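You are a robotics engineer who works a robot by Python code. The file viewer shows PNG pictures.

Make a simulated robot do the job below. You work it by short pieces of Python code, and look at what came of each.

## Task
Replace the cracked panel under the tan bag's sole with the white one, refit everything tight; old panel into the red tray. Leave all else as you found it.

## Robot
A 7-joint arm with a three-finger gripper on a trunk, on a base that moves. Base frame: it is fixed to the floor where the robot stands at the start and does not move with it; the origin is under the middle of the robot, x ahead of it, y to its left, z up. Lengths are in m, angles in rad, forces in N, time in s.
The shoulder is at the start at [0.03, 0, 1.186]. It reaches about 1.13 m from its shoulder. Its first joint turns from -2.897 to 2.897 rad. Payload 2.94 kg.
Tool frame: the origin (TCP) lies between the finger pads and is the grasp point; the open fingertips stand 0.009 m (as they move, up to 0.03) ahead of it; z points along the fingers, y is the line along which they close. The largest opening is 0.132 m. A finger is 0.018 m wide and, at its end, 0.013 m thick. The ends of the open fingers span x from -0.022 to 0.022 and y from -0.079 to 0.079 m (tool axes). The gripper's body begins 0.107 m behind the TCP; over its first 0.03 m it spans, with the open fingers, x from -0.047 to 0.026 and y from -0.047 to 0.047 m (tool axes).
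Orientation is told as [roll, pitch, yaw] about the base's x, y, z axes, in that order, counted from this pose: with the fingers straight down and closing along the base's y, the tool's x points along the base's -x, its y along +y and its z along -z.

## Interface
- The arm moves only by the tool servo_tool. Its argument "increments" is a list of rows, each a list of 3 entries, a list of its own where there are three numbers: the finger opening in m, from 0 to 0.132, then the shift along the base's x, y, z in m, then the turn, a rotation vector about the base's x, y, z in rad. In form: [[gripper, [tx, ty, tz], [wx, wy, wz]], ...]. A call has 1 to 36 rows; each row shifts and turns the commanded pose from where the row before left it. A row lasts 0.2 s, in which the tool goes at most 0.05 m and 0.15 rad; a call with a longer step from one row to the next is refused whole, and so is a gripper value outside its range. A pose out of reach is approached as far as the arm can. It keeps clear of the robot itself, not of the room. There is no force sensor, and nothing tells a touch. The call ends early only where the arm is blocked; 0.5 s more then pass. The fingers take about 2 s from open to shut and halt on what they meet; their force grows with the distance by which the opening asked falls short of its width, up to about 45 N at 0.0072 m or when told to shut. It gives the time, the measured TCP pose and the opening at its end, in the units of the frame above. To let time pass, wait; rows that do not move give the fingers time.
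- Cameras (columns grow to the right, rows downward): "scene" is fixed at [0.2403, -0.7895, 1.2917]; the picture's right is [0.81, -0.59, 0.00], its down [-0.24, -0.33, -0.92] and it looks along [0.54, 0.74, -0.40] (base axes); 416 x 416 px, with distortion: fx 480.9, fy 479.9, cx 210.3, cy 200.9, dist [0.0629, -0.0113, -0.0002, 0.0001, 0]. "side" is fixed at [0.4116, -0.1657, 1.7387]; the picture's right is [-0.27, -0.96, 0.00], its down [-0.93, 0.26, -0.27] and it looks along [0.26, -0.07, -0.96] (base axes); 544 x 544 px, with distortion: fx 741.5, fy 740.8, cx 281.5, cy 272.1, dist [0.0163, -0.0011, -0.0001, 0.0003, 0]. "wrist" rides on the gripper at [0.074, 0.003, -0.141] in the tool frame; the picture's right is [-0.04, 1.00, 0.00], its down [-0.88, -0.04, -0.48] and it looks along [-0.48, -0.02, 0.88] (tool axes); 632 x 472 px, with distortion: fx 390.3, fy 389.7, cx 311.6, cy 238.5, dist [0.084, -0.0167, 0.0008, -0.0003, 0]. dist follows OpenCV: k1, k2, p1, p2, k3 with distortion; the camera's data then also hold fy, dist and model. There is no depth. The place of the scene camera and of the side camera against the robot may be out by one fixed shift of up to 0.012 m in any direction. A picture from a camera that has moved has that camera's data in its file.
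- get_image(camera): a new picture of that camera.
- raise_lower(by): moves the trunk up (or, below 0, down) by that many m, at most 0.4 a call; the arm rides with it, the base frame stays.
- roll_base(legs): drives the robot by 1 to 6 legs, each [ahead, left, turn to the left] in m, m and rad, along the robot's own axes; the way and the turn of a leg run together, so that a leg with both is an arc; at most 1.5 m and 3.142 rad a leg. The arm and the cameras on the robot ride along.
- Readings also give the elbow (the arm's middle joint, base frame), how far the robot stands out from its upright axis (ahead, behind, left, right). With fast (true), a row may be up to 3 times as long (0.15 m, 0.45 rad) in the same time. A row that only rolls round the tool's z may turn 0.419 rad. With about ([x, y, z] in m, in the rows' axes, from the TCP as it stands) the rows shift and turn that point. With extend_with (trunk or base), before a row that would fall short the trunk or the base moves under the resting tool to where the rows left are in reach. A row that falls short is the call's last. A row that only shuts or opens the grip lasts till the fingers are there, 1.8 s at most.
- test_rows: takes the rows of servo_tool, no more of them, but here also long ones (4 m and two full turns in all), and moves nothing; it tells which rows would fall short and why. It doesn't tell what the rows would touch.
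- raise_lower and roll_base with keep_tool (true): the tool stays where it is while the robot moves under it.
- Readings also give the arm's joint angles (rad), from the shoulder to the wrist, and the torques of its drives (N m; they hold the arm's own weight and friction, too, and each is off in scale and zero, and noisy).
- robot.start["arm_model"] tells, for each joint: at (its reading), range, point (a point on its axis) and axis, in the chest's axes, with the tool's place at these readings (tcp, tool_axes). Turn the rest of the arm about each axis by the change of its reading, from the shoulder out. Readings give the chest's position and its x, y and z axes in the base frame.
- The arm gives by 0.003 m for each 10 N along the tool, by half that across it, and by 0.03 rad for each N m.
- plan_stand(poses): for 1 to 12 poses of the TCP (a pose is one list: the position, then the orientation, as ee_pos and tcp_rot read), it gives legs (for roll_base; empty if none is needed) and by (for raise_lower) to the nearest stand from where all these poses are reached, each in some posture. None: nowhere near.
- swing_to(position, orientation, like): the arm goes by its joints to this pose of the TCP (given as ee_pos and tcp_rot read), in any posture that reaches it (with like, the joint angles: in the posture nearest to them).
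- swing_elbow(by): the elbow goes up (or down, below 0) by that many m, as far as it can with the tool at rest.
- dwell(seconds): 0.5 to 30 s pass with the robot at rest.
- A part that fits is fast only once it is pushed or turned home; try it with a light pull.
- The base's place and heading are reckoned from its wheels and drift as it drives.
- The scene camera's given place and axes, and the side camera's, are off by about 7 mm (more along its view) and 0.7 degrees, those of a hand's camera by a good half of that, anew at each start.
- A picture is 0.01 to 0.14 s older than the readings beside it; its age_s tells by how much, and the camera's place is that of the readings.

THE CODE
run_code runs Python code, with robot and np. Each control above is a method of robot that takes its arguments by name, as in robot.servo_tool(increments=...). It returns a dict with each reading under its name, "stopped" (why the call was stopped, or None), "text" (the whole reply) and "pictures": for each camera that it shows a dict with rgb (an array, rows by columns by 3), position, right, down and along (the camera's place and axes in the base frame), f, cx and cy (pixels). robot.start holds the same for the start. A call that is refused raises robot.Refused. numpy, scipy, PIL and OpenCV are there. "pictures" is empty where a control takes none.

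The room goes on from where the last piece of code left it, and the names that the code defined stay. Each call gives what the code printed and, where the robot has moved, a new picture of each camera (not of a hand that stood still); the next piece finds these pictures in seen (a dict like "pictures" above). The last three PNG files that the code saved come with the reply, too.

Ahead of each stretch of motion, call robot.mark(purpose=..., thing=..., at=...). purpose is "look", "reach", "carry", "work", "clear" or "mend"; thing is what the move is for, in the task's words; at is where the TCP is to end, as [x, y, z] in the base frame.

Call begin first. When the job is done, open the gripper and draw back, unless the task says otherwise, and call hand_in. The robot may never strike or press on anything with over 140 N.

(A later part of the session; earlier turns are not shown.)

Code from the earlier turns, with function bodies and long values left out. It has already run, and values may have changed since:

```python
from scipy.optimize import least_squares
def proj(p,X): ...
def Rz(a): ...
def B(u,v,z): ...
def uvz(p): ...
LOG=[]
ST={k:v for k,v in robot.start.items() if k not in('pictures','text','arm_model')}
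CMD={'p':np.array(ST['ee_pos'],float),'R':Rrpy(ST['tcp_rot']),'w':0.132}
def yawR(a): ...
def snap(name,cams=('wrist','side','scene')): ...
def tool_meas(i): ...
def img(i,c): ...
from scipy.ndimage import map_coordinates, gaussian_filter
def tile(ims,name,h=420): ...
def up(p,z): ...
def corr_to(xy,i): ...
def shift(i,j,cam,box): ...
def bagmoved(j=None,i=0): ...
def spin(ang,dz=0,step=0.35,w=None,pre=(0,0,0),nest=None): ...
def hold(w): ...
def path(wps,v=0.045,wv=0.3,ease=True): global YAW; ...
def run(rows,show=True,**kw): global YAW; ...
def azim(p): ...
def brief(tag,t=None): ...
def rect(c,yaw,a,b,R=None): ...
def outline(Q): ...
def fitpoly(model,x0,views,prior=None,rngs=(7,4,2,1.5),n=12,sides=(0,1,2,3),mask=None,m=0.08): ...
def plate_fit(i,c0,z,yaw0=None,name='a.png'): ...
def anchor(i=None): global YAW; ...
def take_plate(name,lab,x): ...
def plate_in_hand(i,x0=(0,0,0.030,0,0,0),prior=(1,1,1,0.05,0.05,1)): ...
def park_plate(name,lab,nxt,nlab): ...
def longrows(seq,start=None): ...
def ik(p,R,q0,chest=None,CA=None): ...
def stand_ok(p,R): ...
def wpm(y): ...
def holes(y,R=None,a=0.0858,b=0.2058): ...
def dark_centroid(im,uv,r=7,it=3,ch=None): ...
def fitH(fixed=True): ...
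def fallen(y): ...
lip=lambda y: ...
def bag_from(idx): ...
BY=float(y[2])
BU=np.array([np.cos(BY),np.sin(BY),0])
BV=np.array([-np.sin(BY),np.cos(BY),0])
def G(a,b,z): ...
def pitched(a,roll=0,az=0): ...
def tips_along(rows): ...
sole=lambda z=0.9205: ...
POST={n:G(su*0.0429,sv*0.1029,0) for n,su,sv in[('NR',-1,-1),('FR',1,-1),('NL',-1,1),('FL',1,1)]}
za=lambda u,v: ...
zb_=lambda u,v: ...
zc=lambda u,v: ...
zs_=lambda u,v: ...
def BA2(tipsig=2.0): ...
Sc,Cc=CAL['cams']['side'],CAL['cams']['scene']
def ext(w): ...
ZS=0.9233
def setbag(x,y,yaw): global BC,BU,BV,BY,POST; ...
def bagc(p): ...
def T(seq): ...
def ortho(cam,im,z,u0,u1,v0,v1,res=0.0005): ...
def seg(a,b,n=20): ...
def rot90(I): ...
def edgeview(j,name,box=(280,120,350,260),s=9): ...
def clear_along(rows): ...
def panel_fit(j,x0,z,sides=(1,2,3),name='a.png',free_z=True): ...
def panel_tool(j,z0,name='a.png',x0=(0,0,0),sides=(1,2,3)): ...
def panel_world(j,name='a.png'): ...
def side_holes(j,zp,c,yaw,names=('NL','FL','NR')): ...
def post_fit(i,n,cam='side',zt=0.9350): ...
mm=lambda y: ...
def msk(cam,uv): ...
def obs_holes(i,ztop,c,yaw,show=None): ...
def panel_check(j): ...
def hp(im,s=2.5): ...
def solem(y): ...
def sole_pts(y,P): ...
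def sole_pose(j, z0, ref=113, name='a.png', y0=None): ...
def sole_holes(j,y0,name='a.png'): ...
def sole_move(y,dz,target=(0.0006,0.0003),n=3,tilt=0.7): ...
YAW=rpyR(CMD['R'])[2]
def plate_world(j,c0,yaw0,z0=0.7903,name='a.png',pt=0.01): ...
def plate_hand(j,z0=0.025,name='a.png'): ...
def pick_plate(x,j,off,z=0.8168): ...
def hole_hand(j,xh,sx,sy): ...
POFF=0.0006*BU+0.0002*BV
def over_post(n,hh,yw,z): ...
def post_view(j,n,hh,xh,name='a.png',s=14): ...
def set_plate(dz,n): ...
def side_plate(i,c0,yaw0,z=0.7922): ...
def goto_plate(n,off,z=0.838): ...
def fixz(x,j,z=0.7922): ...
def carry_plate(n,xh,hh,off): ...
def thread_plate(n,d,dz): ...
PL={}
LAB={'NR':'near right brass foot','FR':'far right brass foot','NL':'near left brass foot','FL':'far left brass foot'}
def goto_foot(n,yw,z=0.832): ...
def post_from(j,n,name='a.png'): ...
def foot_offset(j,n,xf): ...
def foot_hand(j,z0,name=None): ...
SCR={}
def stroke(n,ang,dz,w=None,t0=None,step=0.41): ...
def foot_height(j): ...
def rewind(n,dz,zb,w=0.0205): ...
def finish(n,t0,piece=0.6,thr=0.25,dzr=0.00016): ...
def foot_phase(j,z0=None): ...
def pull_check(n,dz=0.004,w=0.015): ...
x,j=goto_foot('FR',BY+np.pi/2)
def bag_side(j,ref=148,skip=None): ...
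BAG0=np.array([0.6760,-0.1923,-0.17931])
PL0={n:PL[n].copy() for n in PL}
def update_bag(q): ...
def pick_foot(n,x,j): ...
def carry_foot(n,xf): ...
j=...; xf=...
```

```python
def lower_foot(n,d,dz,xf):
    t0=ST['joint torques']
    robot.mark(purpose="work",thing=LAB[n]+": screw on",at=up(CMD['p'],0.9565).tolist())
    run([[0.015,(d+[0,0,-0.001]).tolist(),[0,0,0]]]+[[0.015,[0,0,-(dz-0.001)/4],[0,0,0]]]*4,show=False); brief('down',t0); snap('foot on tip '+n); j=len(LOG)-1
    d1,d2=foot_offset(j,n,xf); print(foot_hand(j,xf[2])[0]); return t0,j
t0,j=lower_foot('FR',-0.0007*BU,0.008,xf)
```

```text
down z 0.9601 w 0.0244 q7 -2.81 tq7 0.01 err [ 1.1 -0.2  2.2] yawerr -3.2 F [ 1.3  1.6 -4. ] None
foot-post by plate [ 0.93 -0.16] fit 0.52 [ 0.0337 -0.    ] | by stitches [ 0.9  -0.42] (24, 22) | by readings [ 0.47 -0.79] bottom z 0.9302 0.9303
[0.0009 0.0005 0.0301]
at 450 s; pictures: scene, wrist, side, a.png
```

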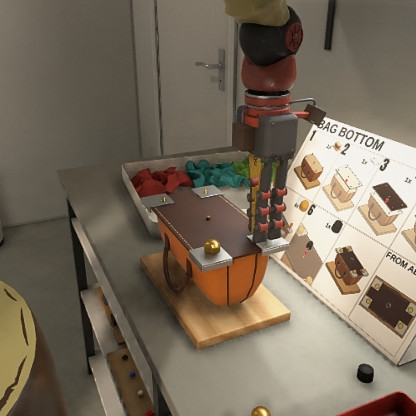

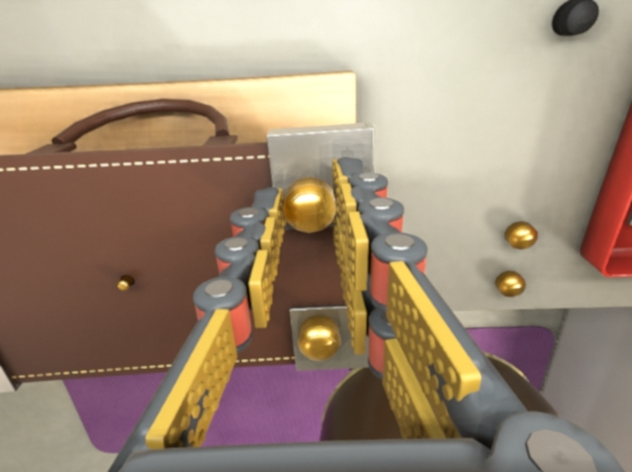

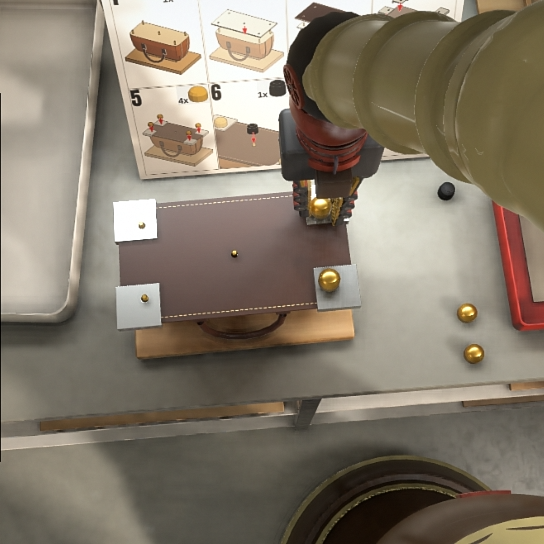

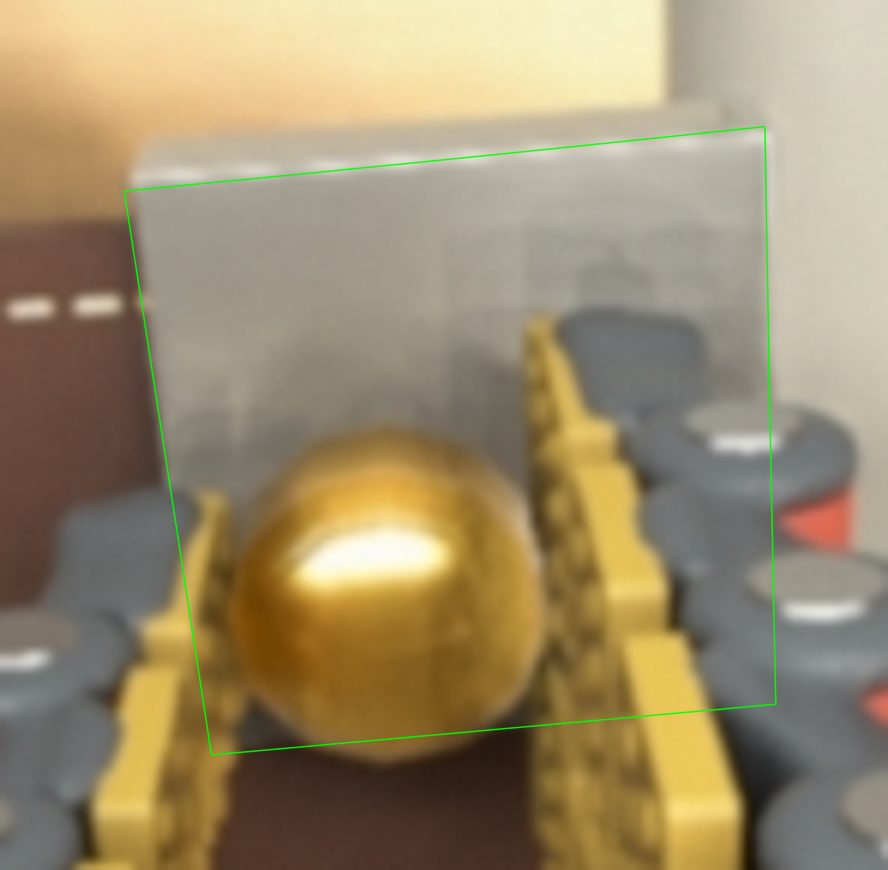

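```python
NEST=np.array([0.00045,0.00045,0])
def screw3(n,t0):
    SCR[n]=0
    run([[0.015,[0,0,-0.0008],[0,0,0]]],show=False)
    j=stroke(n,2.85-ST['joint angles'][6],-0.0008,t0=t0); print('   h',np.round(foot_height(j),4))
    for zb,dz in ((0.9295,0.0012),(0.9284,0.0006)):
        t0=rewind(n,dz,zb,w=0.015)
        j=stroke(n,2.85-ST['joint angles'][6],-0.0010,t0=t0); print('   h',np.round(foot_height(j),4))
    bagmoved()
screw3('FR',t0)
```

```text
turned 5.66 z 0.9596 w 0.0244 q7 2.84 tq7 0.08 err [1.8 0.6 3.3] yawerr 4.8 F [ 1.7  2.  -5.1] None
   h [0.0312 0.9284 0.9284]
  corr [0.6 0.5 0. ] 0.32 z 0.9594
grip z 0.9595 w 0.0242 q7 -2.847 tq7 -0.05 err [ 1.3 -1.4  2. ] yawerr -2.2 F [ 2.8  0.5 -0.7] None
   h [0.0298 0.9294 0.9289]
turned 11.36 z 0.9573 w 0.0242 q7 2.859 tq7 0.13 err [ 2.2 -1.1  0.8] yawerr -8.2 F [ 0.2  2.  -2.1] None
   h [0.0299 0.9275 0.928 ]
  corr [-0. -0.  0.] 0.39 z 0.9571
grip z 0.9567 w 0.0243 q7 -2.847 tq7 0.03 err [ 1.6  0.5 -0.4] yawerr -9.2 F [ 0.3 -0.3  2. ] None
   h [0.0301 0.9268 0.9273]
turned 17.05 z 0.9561 w 0.0243 q7 2.843 tq7 0.0 err [1.  0.3 0. ] yawerr -4.2 F [-0.2  1.3 -1.6] None
   h [0.0302 0.9256 0.9264]
board NR [-0.87  0.86] board FR [-0.45  0.91] bag [-0.83  0.99] ref tray [-0.01 -0.01]
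at 471 s; pictures: scene, wrist, side
```

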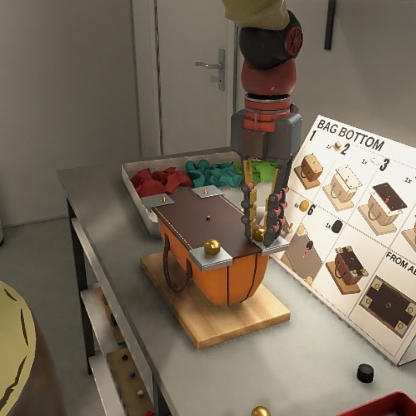

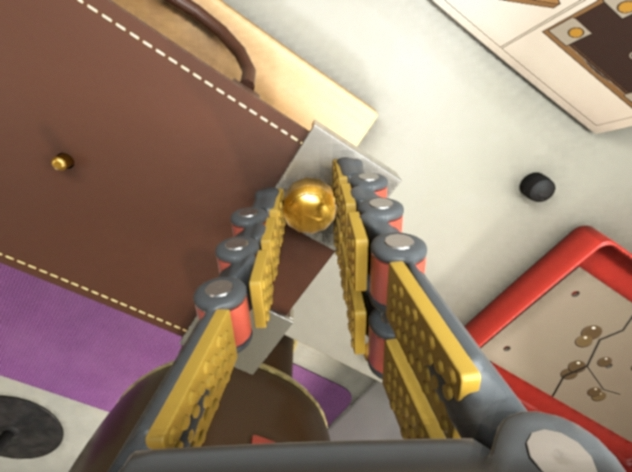

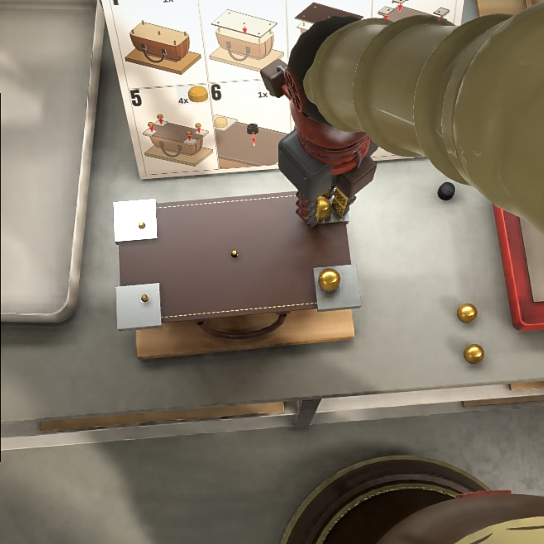

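```python
def last_stroke(n,first=2.6,dz=0.0018):
    t0=rewind(n,dz,0.927,w=0.015)
    j=stroke(n,first,-0.0003,t0=t0); P=[foot_phase(j)]; js=[j]; print('   phase',np.round(P[-1],3)); slips=0
    while ST['joint angles'][6]<2.60:
        run(spin(-0.262,step=0.27),show=False); SCR[n]+=0.262; snap('tight step',cams=('wrist','scene')); j=len(LOG)-1; js.append(j)
        P.append(foot_phase(j)); dph=(P[-1][1]-P[-2][1]+np.pi/12)%(np.pi/6)-np.pi/12
        brief('turned %.2f'%SCR[n],t0); print('   phase',np.round(P[-1],3),'d',round(dph,3))
        slips=slips+1 if abs(dph)<0.11 else 0
        if slips>=3 or abs(ST['joint torques'][6])>0.7: break
    tile([img(i,'wrist')[170:245,272:347] for i in js[-4:]],'a.png',450)
    return slips
print(last_stroke('FR')); bagmoved()
```

```text
corr [0.8 1.  0. ] 0.29 z 0.9565
grip z 0.9569 w 0.0239 q7 -2.85 tq7 -0.07 err [-0.3 -0.3 -1. ] yawerr -10.2 F [-0.1  0.4  1.6] None
   h [0.0308 0.9268 0.9263]
turned 19.65 z 0.9555 w 0.0247 q7 -0.253 tq7 0.12 err [-0.3 -1.7 -2.1] yawerr 1.8 F [2.8 4.4 2.5] None
   phase [0.023 0.408 0.155]
turned 19.91 z 0.9572 w 0.024 q7 0.002 tq7 0.2 err [-1.2 -0.5 -0.4] yawerr -0.2 F [0.9 2.5 1.4] None
   phase [-0.246  0.397  0.139] d -0.011
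turned 20.18 z 0.9572 w 0.024 q7 0.262 tq7 0.21 err [-1.2 -0.3 -0.4] yawerr 3.8 F [0.5 3.6 1.1] None
   phase [0.029 0.415 0.127] d 0.018
turned 20.44 z 0.957 w 0.0245 q7 0.513 tq7 0.24 err [-0.1  0.2 -0.6] yawerr 6.8 F [2.7 1.1 1.3] None
   phase [-0.255  0.395  0.107] d -0.02
3
board NR [-0.85  0.81] board FR [-0.31  0.83] bag [-0.83  1.  ] ref tray [0. 0.]
at 480 s; pictures: scene, wrist, side, a.png
```

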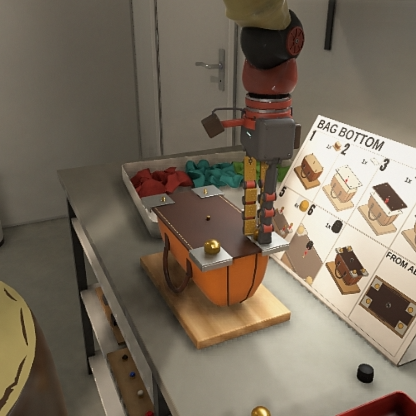

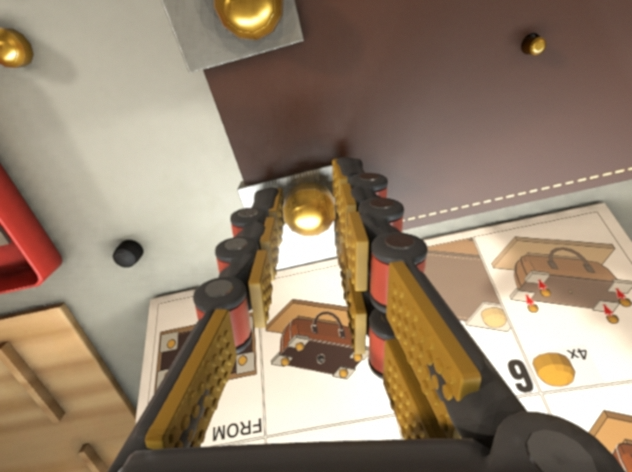

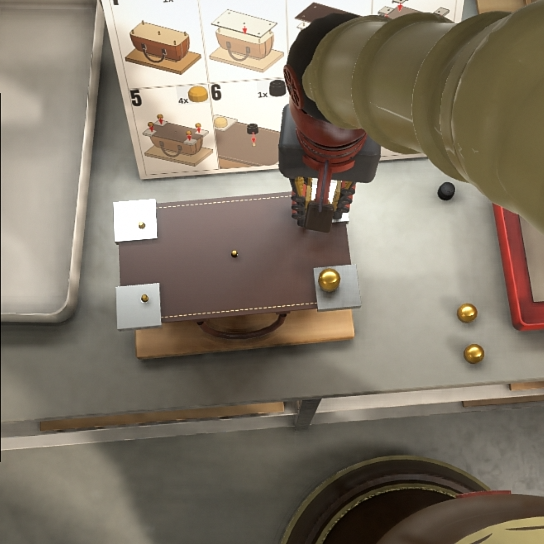

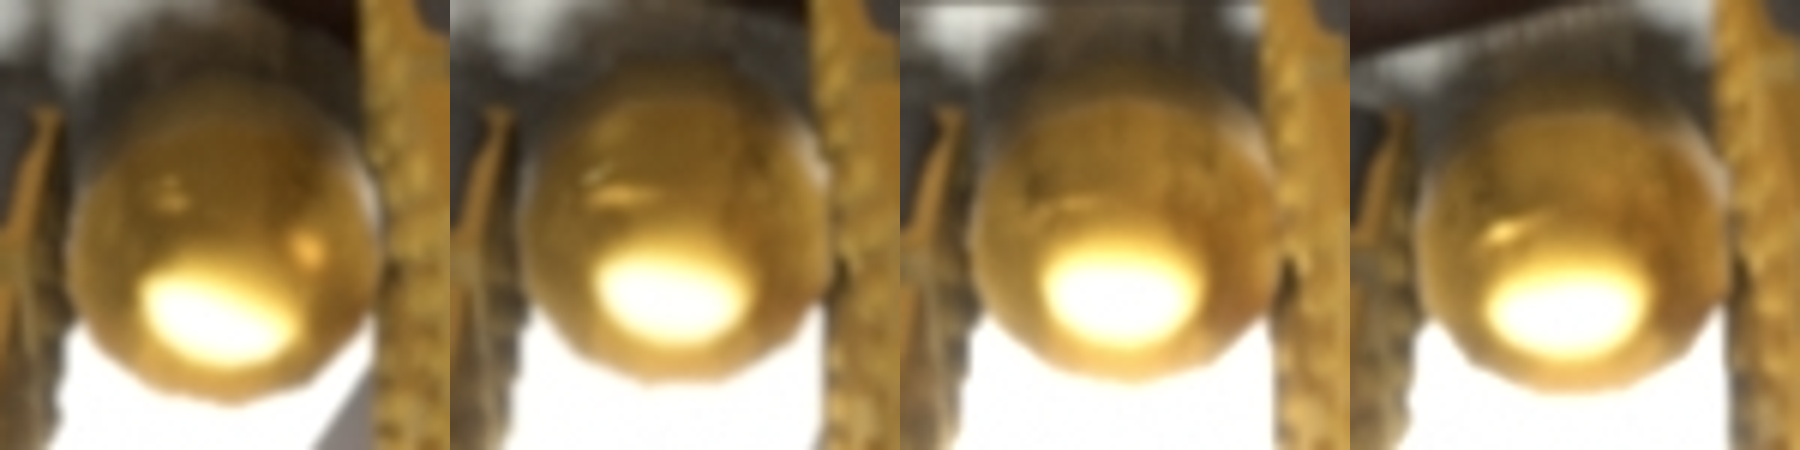

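```python
r=pull_check('FR',0.0025)
if r<0.0015:
    robot.mark(purpose="clear",thing=LAB['FR'],at=up(CMD['p'],0.986).tolist())
    run([[0.036,[0,0,0],[0,0,0]]],show=False)
    x,j=goto_foot('NL',BY+np.pi/2)
    q=bag_side(j); print(q*1000); update_bag(q)
    print('foot',shift(1,j,'scene',(254,227,271,245)))
    tile([img(1,'scene')[215:265,240:290],img(j,'scene')[215:265,240:290]],'b.png',700)
```

```text
pull z 0.957 w 0.0245 q7 0.527 tq7 0.11 err [-0.2  0.3 -3.1] yawerr 3.8 F [-0.4 -0.9  7.3] None
  rose mm 0.7
t 485.3 pos [0.5609, -0.4654, 0.8318] uvz [ 0.6369 -0.3543  0.8318] rot [-0.001, 0.0, 1.378] w 0.0361 stop None 
  q [0.052, 0.168, 0.85, 1.871, 0.002, 0.25, -1.63] tq [-0.81, -16.03, -20.12, -3.34, 0.0, -0.37, -0.1]
  meas-cmd mm [ 1.9559  0.0659 -0.2   ] mrad [-0.187  -0.9824 -9.3356]
[ 0.5589 -0.4653  0.012 ] 0.21689248969774644 [ 0.5584 -0.4658]
[ -0.6579  -0.0748  -3.6724 972.8194]
foot [ 0.09 -2.09]
at 485 s; pictures: scene, wrist, side, a.png, b.png
```

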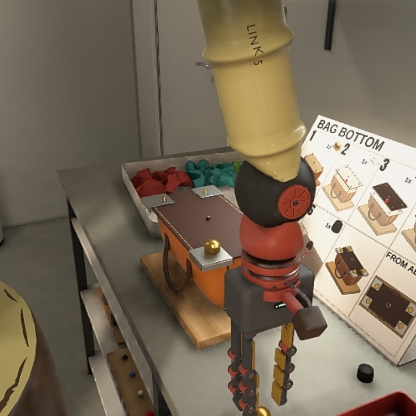

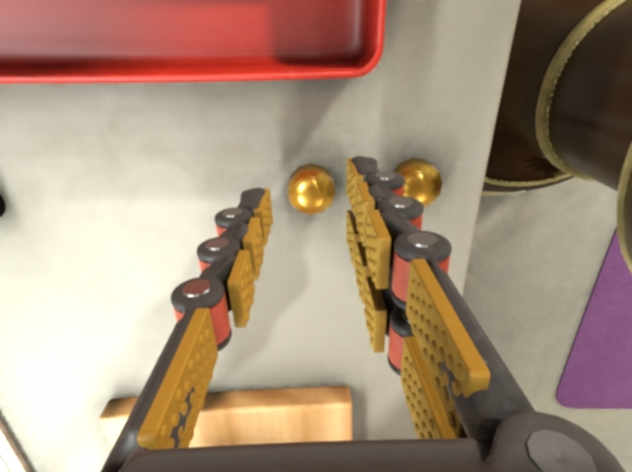

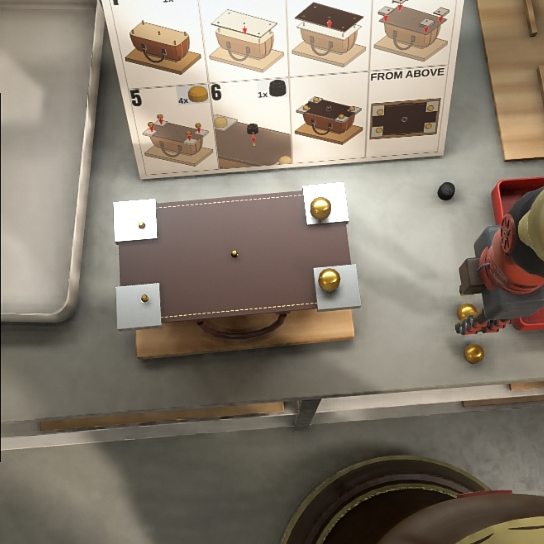

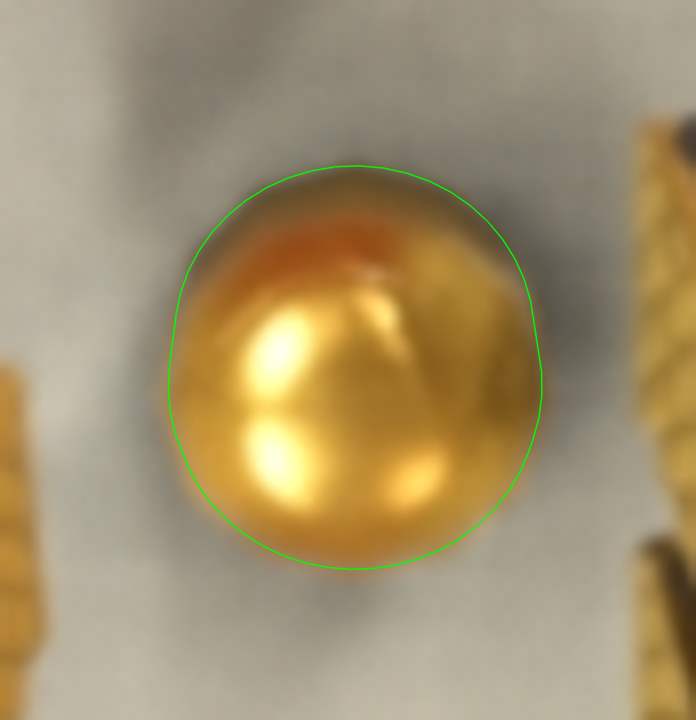

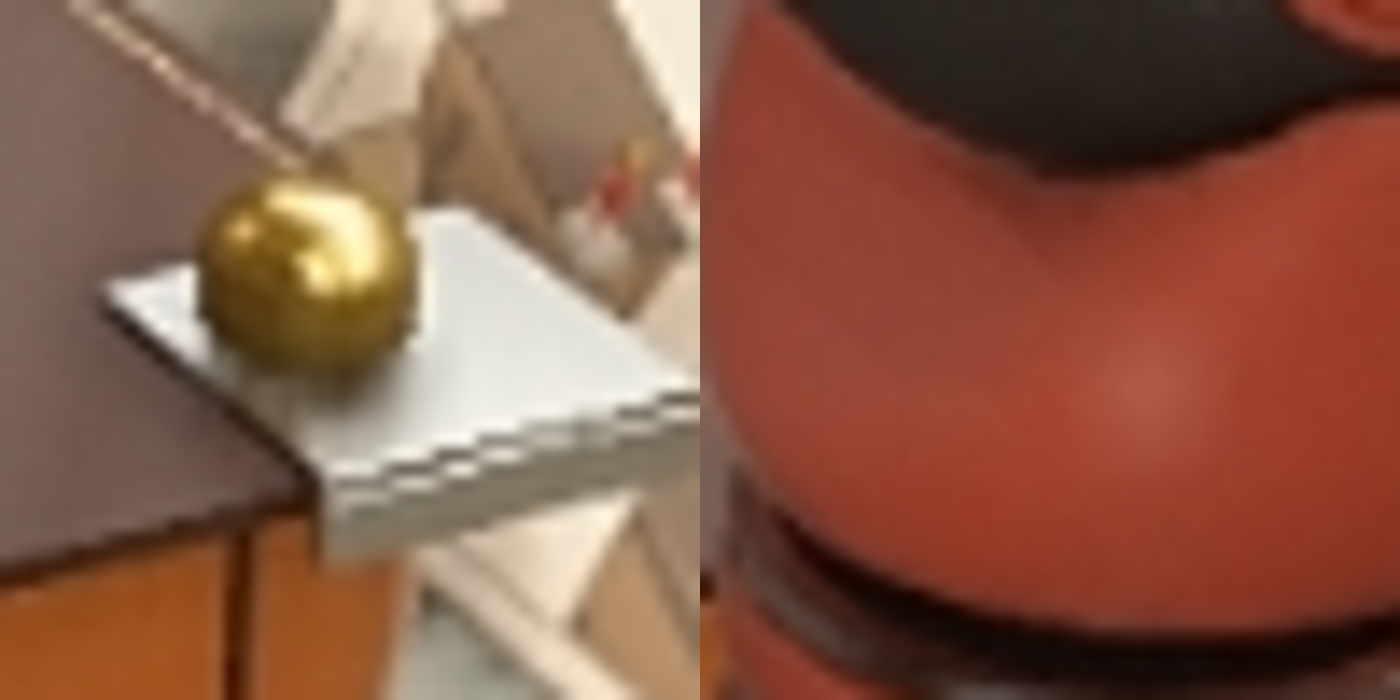

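```python
xf=pick_foot('NL',x,j)
if 0.0225<ST['gripper_width']<0.0255:
    j,xf=carry_foot('NL',xf); d1,d2=foot_offset(j,'NL',xf)
```

```text
corr [-0.9  0.   0. ] 0.8117
grip z 0.8109 w 0.0237 q7 -1.627 tq7 -0.05 err [ 1.  -0.2 -0.8] yawerr -2.3 F  None
in hand [ 0.12  0.52 29.6 ] 0.585537489881581
t 492.3 pos [0.6529, -0.0823, 0.9648] uvz [0.6569 0.0392 0.9648] rot [0.005, 0.0, -2.934] w 0.0237 stop None 
  q [-0.738, 0.258, 0.578, 1.6, -0.007, 0.702, -2.805] tq [0.02, -19.97, -25.58, -10.07, 0.11, -0.29, -0.07]
  meas-cmd mm [ 1.8702  0.5721 -0.5991] mrad [-4.8895 -1.0455 -6.1265]
in hand now [-0.09  0.72 29.6 ] 0.4172994077982679
foot-post by plate [ 0.35 -1.11] fit 0.12 [0.0012 0.0005] | by stitches [ 0.23 -0.35] (19, 6) | by readings [ 0.15 -0.37] bottom z 0.9352 0.9355
at 492 s; pictures: scene, wrist, side, b.png, a.png
```

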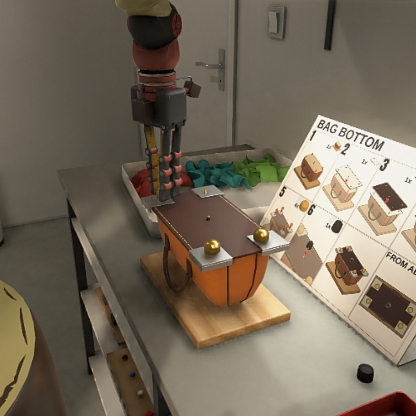

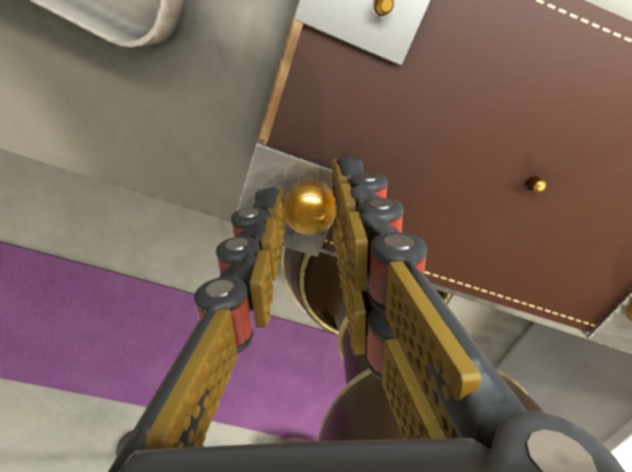

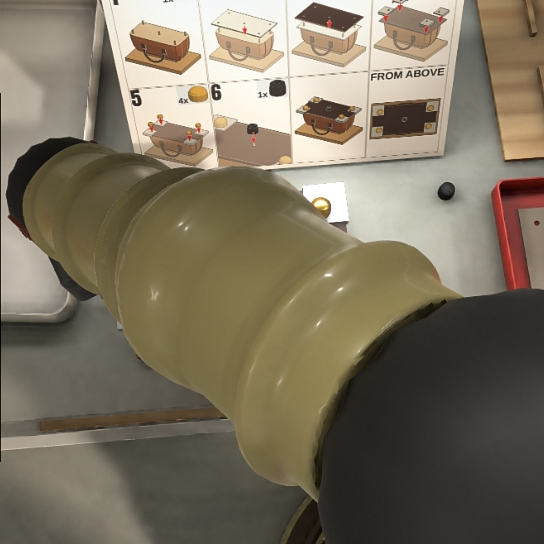

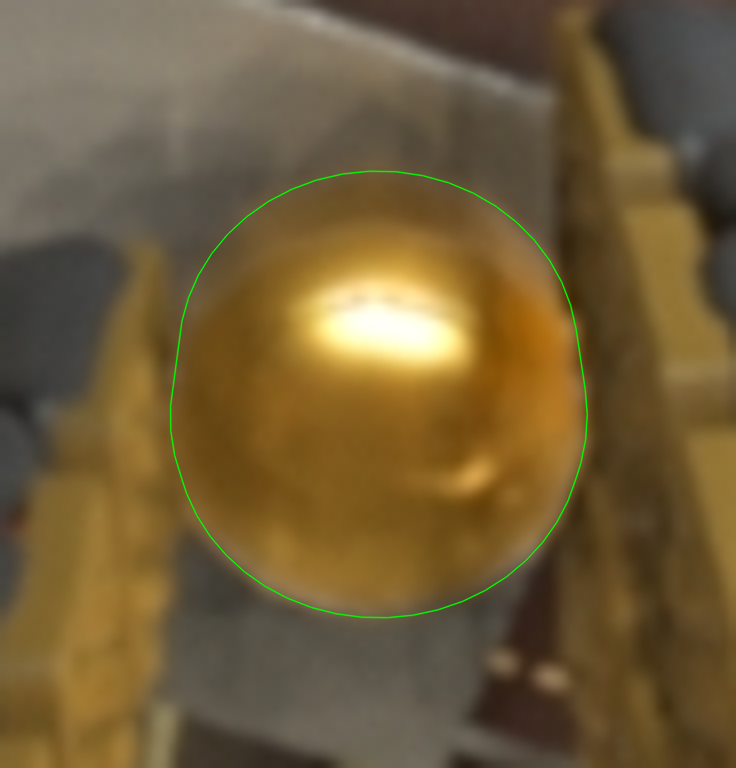

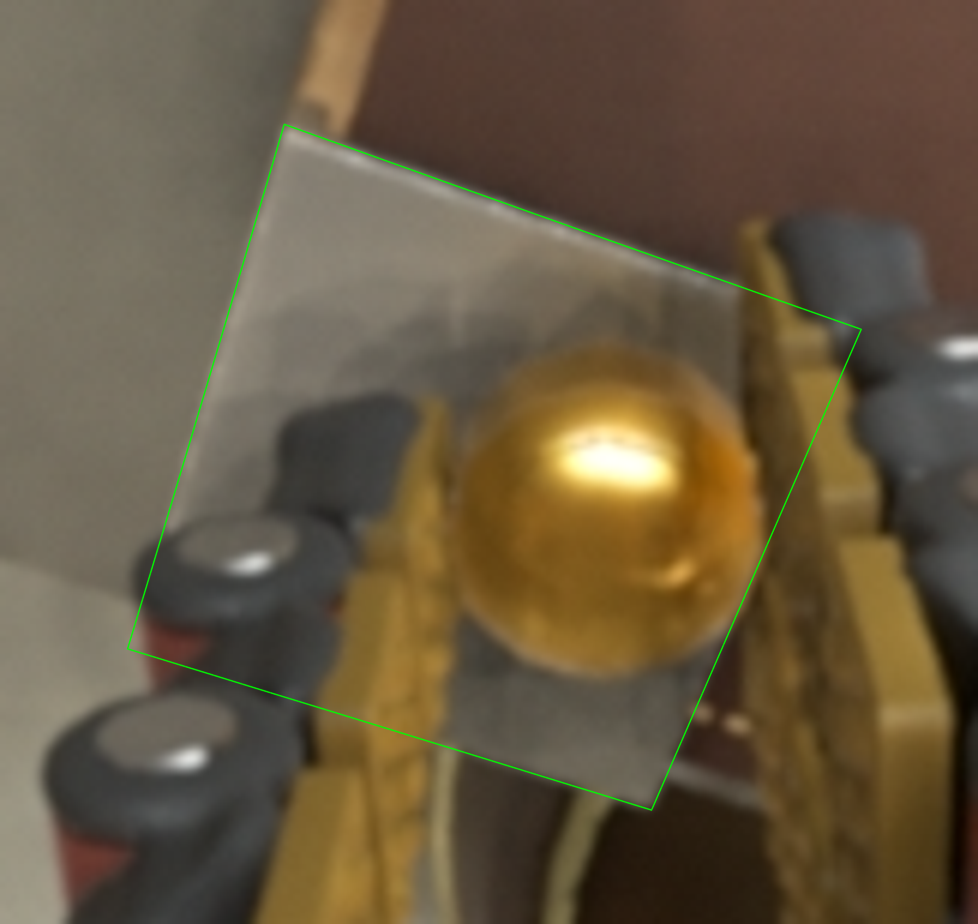

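```python
t0,j=lower_foot('NL',0.0004*BU+0.0004*BV,0.0060,xf)
```

```text
down z 0.9601 w 0.0237 q7 -2.803 tq7 0.07 err [2.  0.8 0.7] yawerr -6.1 F [ 1.7 -0.3 -1.2] None
foot-post by plate [ 0.94 -1.12] fit 0.13 [0.0018 0.0007] | by stitches [ 0.53 -0.43] (20, 5) | by readings [0.89 0.71] bottom z 0.9306 0.9302
[-0.0001  0.0006  0.0296]
at 494 s; pictures: scene, wrist, side, a.png
```

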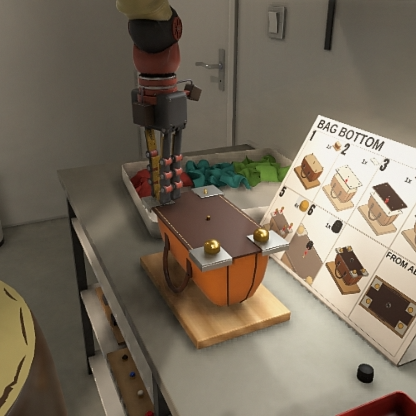

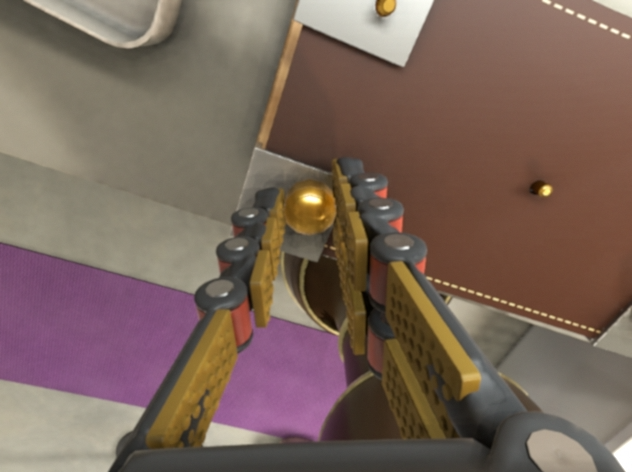

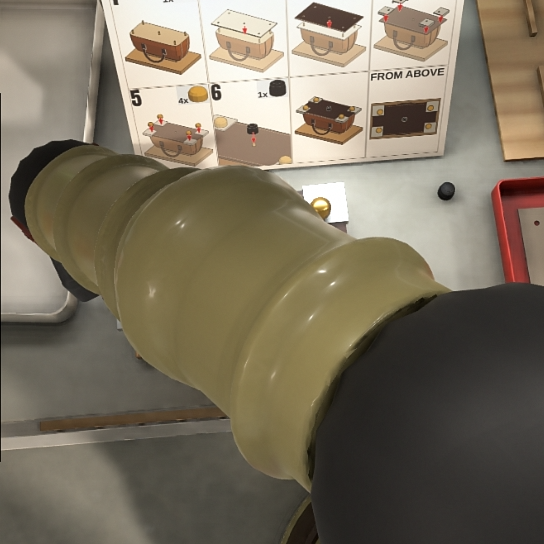

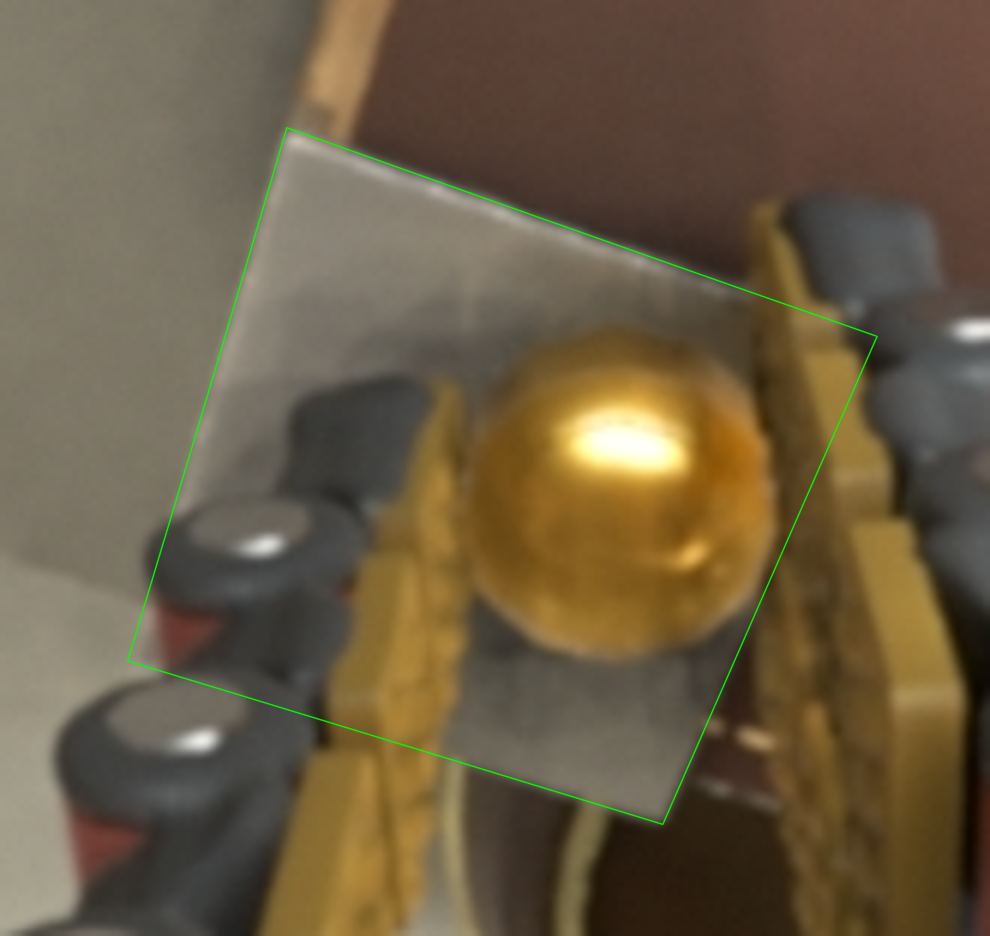

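```python
run([[0.015,[0,0,-0.0006],[0,0,0]]],show=False) if False else None
def screw3(n,t0,press=0.0008):
    SCR[n]=0
    run([[0.015,[0,0,-press],[0,0,0]]],show=False)
    j=stroke(n,2.85-ST['joint angles'][6],-0.0008,t0=t0); print('   h',np.round(foot_height(j),4))
    for zb,dz in ((0.9295,0.0014),(0.9284,0.0008)):
        t0=rewind(n,dz,zb,w=0.015)
        j=stroke(n,2.85-ST['joint angles'][6],-0.0010,t0=t0); print('   h',np.round(foot_height(j),4))
    bagmoved()
screw3('NL',t0,press=0.0015)
```

```text
turned 5.65 z 0.9579 w 0.0237 q7 2.827 tq7 0.01 err [ 1.1 -0.4  0.8] yawerr -1.3 F [ 2.  -1.7 -4.7] None
   h [0.0284 0.9298 0.9301]
  corr [ 0.4 -0.1  0. ] 0.34 z 0.9565
grip z 0.9571 w 0.0241 q7 -2.841 tq7 -0.03 err [ 0.2  0.8 -1.4] yawerr -3.1 F [-1.1  0.7  0.1] None
   h [0.0265 0.9309 0.9307]
turned 11.34 z 0.9553 w 0.0241 q7 2.854 tq7 -0.04 err [ 0.3  1.  -2.2] yawerr -12.3 F [ 1.9 -2.2  0.3] None
   h [0.0263 0.9296 0.9298]
  corr [0.6 0.9 0. ] 0.38 z 0.9566
grip z 0.9569 w 0.0237 q7 -2.85 tq7 -0.05 err [ 0.6 -0.5 -1.4] yawerr -5.1 F [1.4 1.1 1.1] None
   h [0.0284 0.9283 0.9289]
turned 17.04 z 0.9559 w 0.0237 q7 2.854 tq7 0.02 err [ 1.4  0.8 -1.4] yawerr -11.3 F [ 2.2  2.1 -1.5] None
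   h [0.0281 0.9284 0.9282]
board NR [-0.98  0.72] board FR [-0.47  0.79] bag [-0.87  0.85] ref tray [-0.03  0.01]
at 515 s; pictures: scene, wrist, side
```

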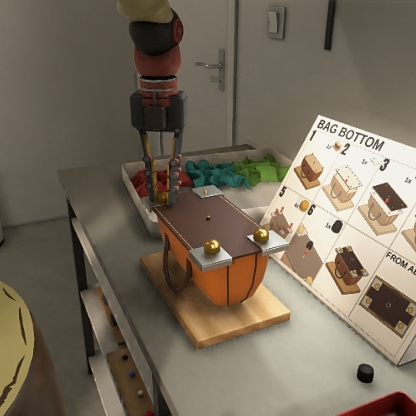

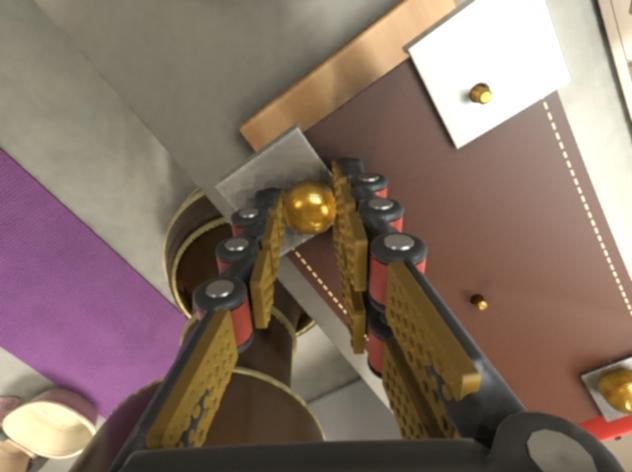

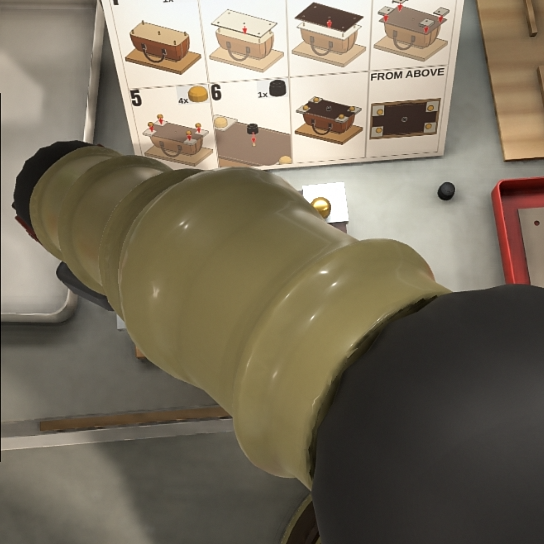

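```python
print(last_stroke('NL',dz=0.0024)); bagmoved()
```

```text
corr [-1.2  0.5  0. ] 0.35 z 0.9589
grip z 0.9576 w 0.0242 q7 -2.852 tq7 0.05 err [-0.5 -1.  -2.1] yawerr -7.1 F [-0.2  0.5 -0.2] None
   h [0.0328 0.9256 0.9263]
turned 19.64 z 0.9592 w 0.0238 q7 -0.248 tq7 0.07 err [ 2.3  0.7 -0.2] yawerr -5.3 F [-1.9  0.6  2.1] None
   phase [0.17  0.436 0.11 ]
turned 19.91 z 0.958 w 0.0243 q7 0.003 tq7 0.02 err [ 0.  -0.5 -1.4] yawerr -5.3 F [0.8 2.  1.4] None
   phase [0.202 0.206 0.022] d -0.23
turned 20.17 z 0.9592 w 0.024 q7 0.258 tq7 0.22 err [ 0.5 -0.  -0.2] yawerr -0.3 F [1.  0.8 2. ] None
   phase [0.093 0.364 0.124] d 0.158
turned 20.43 z 0.9592 w 0.024 q7 0.527 tq7 0.04 err [ 0.6  0.1 -0.2] yawerr -6.3 F [0.4 0.4 1.1] None
   phase [-0.098  0.43   0.149] d 0.065
turned 20.69 z 0.9601 w 0.0244 q7 0.778 tq7 0.13 err [1.4 0.4 0.7] yawerr -1.3 F [ 2.1 -1.7  1.3] None
   phase [0.204 0.475 0.113] d 0.045
turned 20.95 z 0.96 w 0.0238 q7 1.042 tq7 0.17 err [2.1 0.3 0.6] yawerr 0.7 F [-0.4 -2.4  1.7] None
   phase [-0.111  0.423  0.167] d -0.052
3
board NR [-1.03  0.66] board FR [-0.54  0.81] bag [-0.89  0.88] ref tray [0.   0.01]
at 525 s; pictures: scene, wrist, side, a.png
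```

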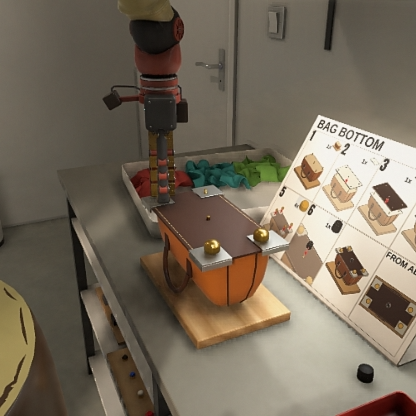

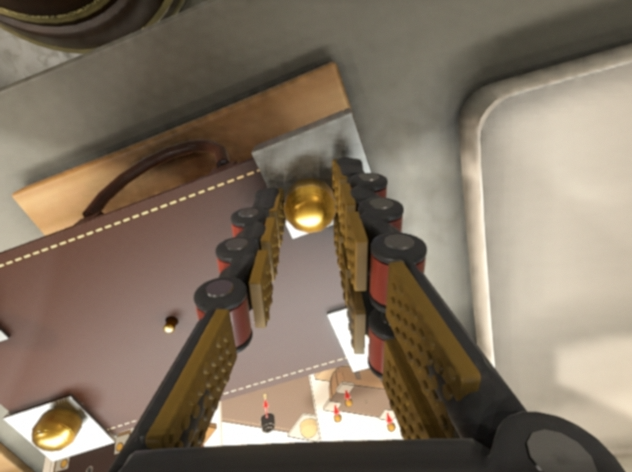

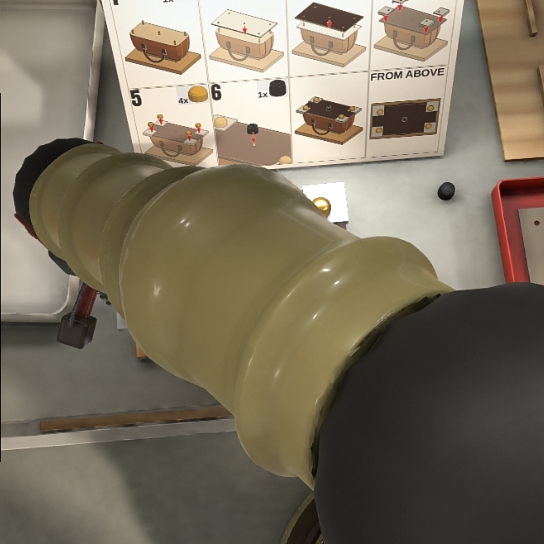

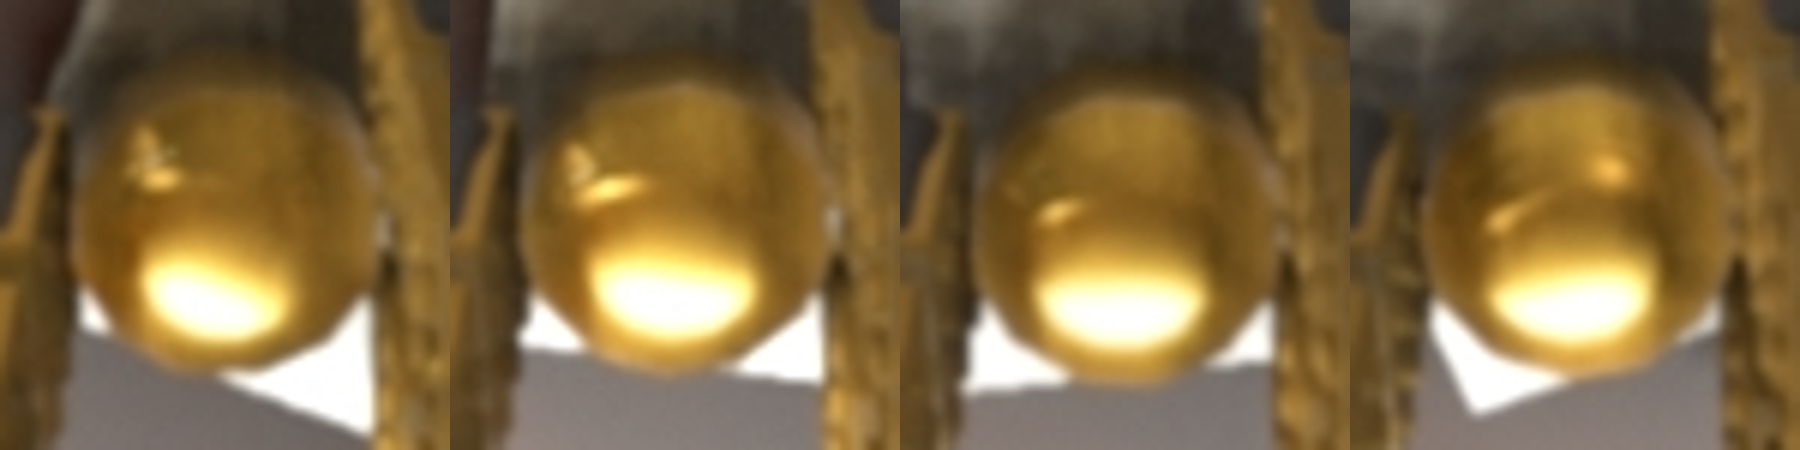

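```python
r=pull_check('NL',0.003)
if r<0.0015:
    robot.mark(purpose="clear",thing=LAB['NL'],at=up(CMD['p'],0.986).tolist())
    run([[0.036,[0,0,0],[0,0,0]]],show=False)
    x,j=goto_foot('FL',BY+np.pi/2)
    q=bag_side(j); print(q*1000); update_bag(q)
    print('foot',shift(1,j,'scene',(156,191,172,207)))
    tile([img(1,'scene')[180:230,140:190],img(j,'scene')[180:230,140:190]],'b.png',700)
```

```text
pull z 0.96 w 0.0238 q7 1.047 tq7 0.05 err [ 2.1  0.3 -2.4] yawerr -2.3 F [-1.2 -1.7  6. ] None
  rose mm -0.9
t 531.3 pos [0.5084, -0.4564, 0.8326] uvz [ 0.5837 -0.3551  0.8326] rot [0.001, 0.001, 1.376] w 0.036 stop None 
  q [0.063, 0.072, 0.916, 1.972, -0.003, 0.182, -1.634] tq [-0.88, -13.18, -20.24, -2.98, -0.17, -0.29, -0.03]
  meas-cmd mm [ 2.4076 -0.8785  0.6   ] mrad [ -0.7944   1.17   -11.8145]
[ 0.5059 -0.4564  0.0119] 0.21853639533402136 [ 0.5055 -0.4559]
[ -0.5217   0.1589  -5.1698 972.9349]
foot [-0.08  0.12]
at 531 s; pictures: scene, wrist, side, a.png, b.png
```

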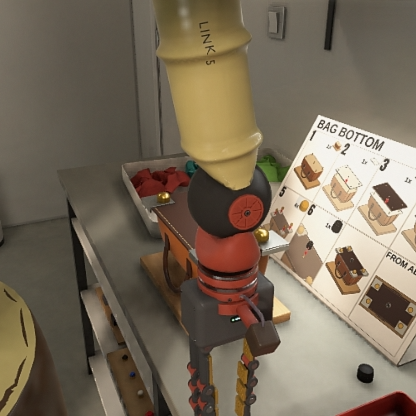

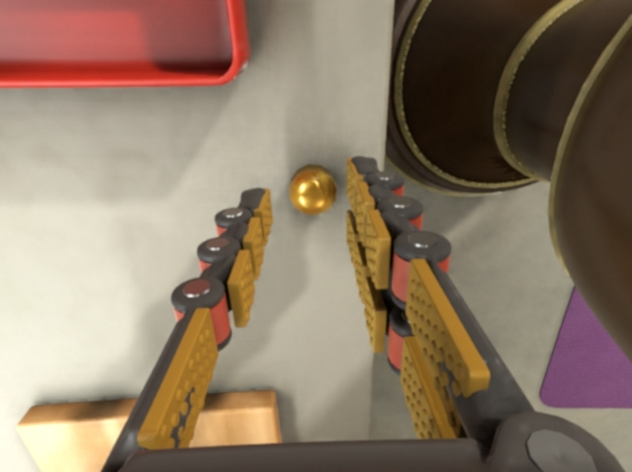

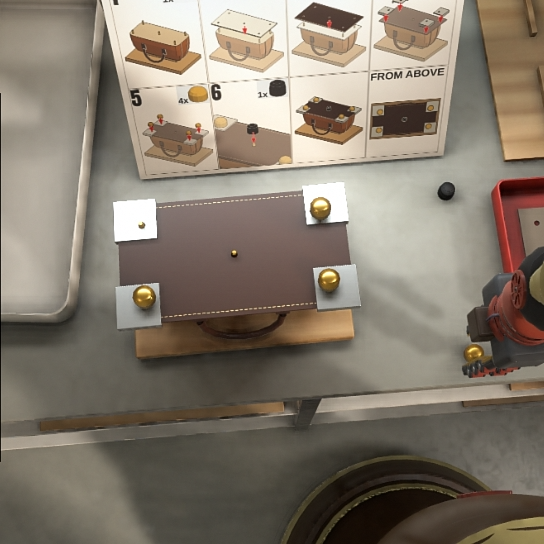

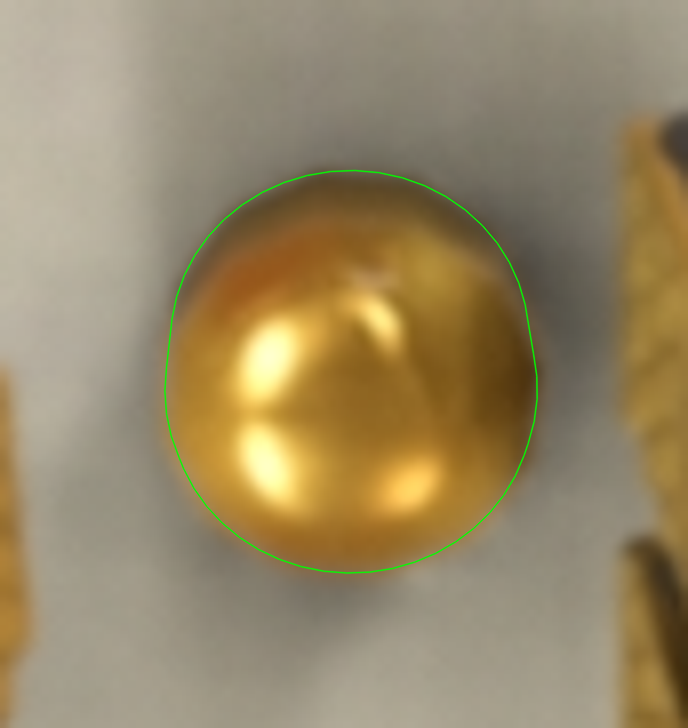

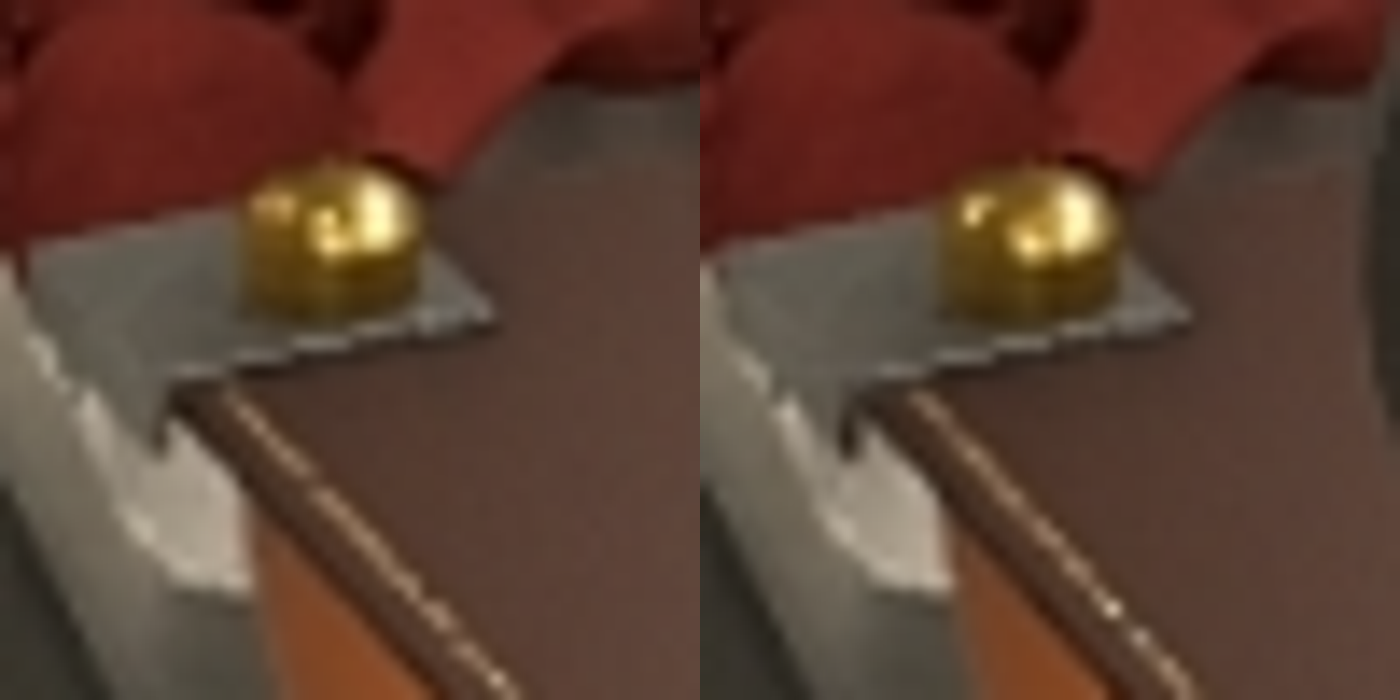

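```python
xf=pick_foot('FL',x,j)
if 0.0225<ST['gripper_width']<0.0255:
    xq=xf.copy(); xq[2]+=0.0012
    j,_=carry_foot('FL',xq); xf,e=foot_hand(j,xf[2],'b.png'); print(xf); d1,d2=foot_offset(j,'FL',xf)
```

```text
corr [-1.7  0.   0. ] 0.8126
grip z 0.8111 w 0.0241 q7 -1.627 tq7 -0.14 err [ 2.  -0.4 -1.5] yawerr -11.8 F  None
in hand [ 0.55  0.46 31.3 ] 0.5638339084318247
t 537.9 pos [0.7376, -0.0971, 0.9671] uvz [0.7429 0.0402 0.9671] rot [0.005, 0.003, -3.031] w 0.0241 stop None 
  q [-0.648, 0.398, 0.527, 1.412, -0.007, 0.798, -2.798] tq [0.11, -23.82, -27.23, -9.78, 0.07, -0.39, -0.01]
  meas-cmd mm [ 1.8573  1.2281 -1.2008] mrad [ -4.6172  -3.5612 -11.9498]
in hand now [-1.37  0.64 32.5 ] 0.31362462103639643
[-0.0009  0.0005  0.0313]
foot-post by plate [-1.26  0.78] fit 0.19 [-0.0076  0.0001] | by stitches [-0.3   0.32] (13, 27) | by readings [-0.5   0.54] bottom z 0.9356 0.9359
at 538 s; pictures: scene, wrist, side, b.png, a.png
```

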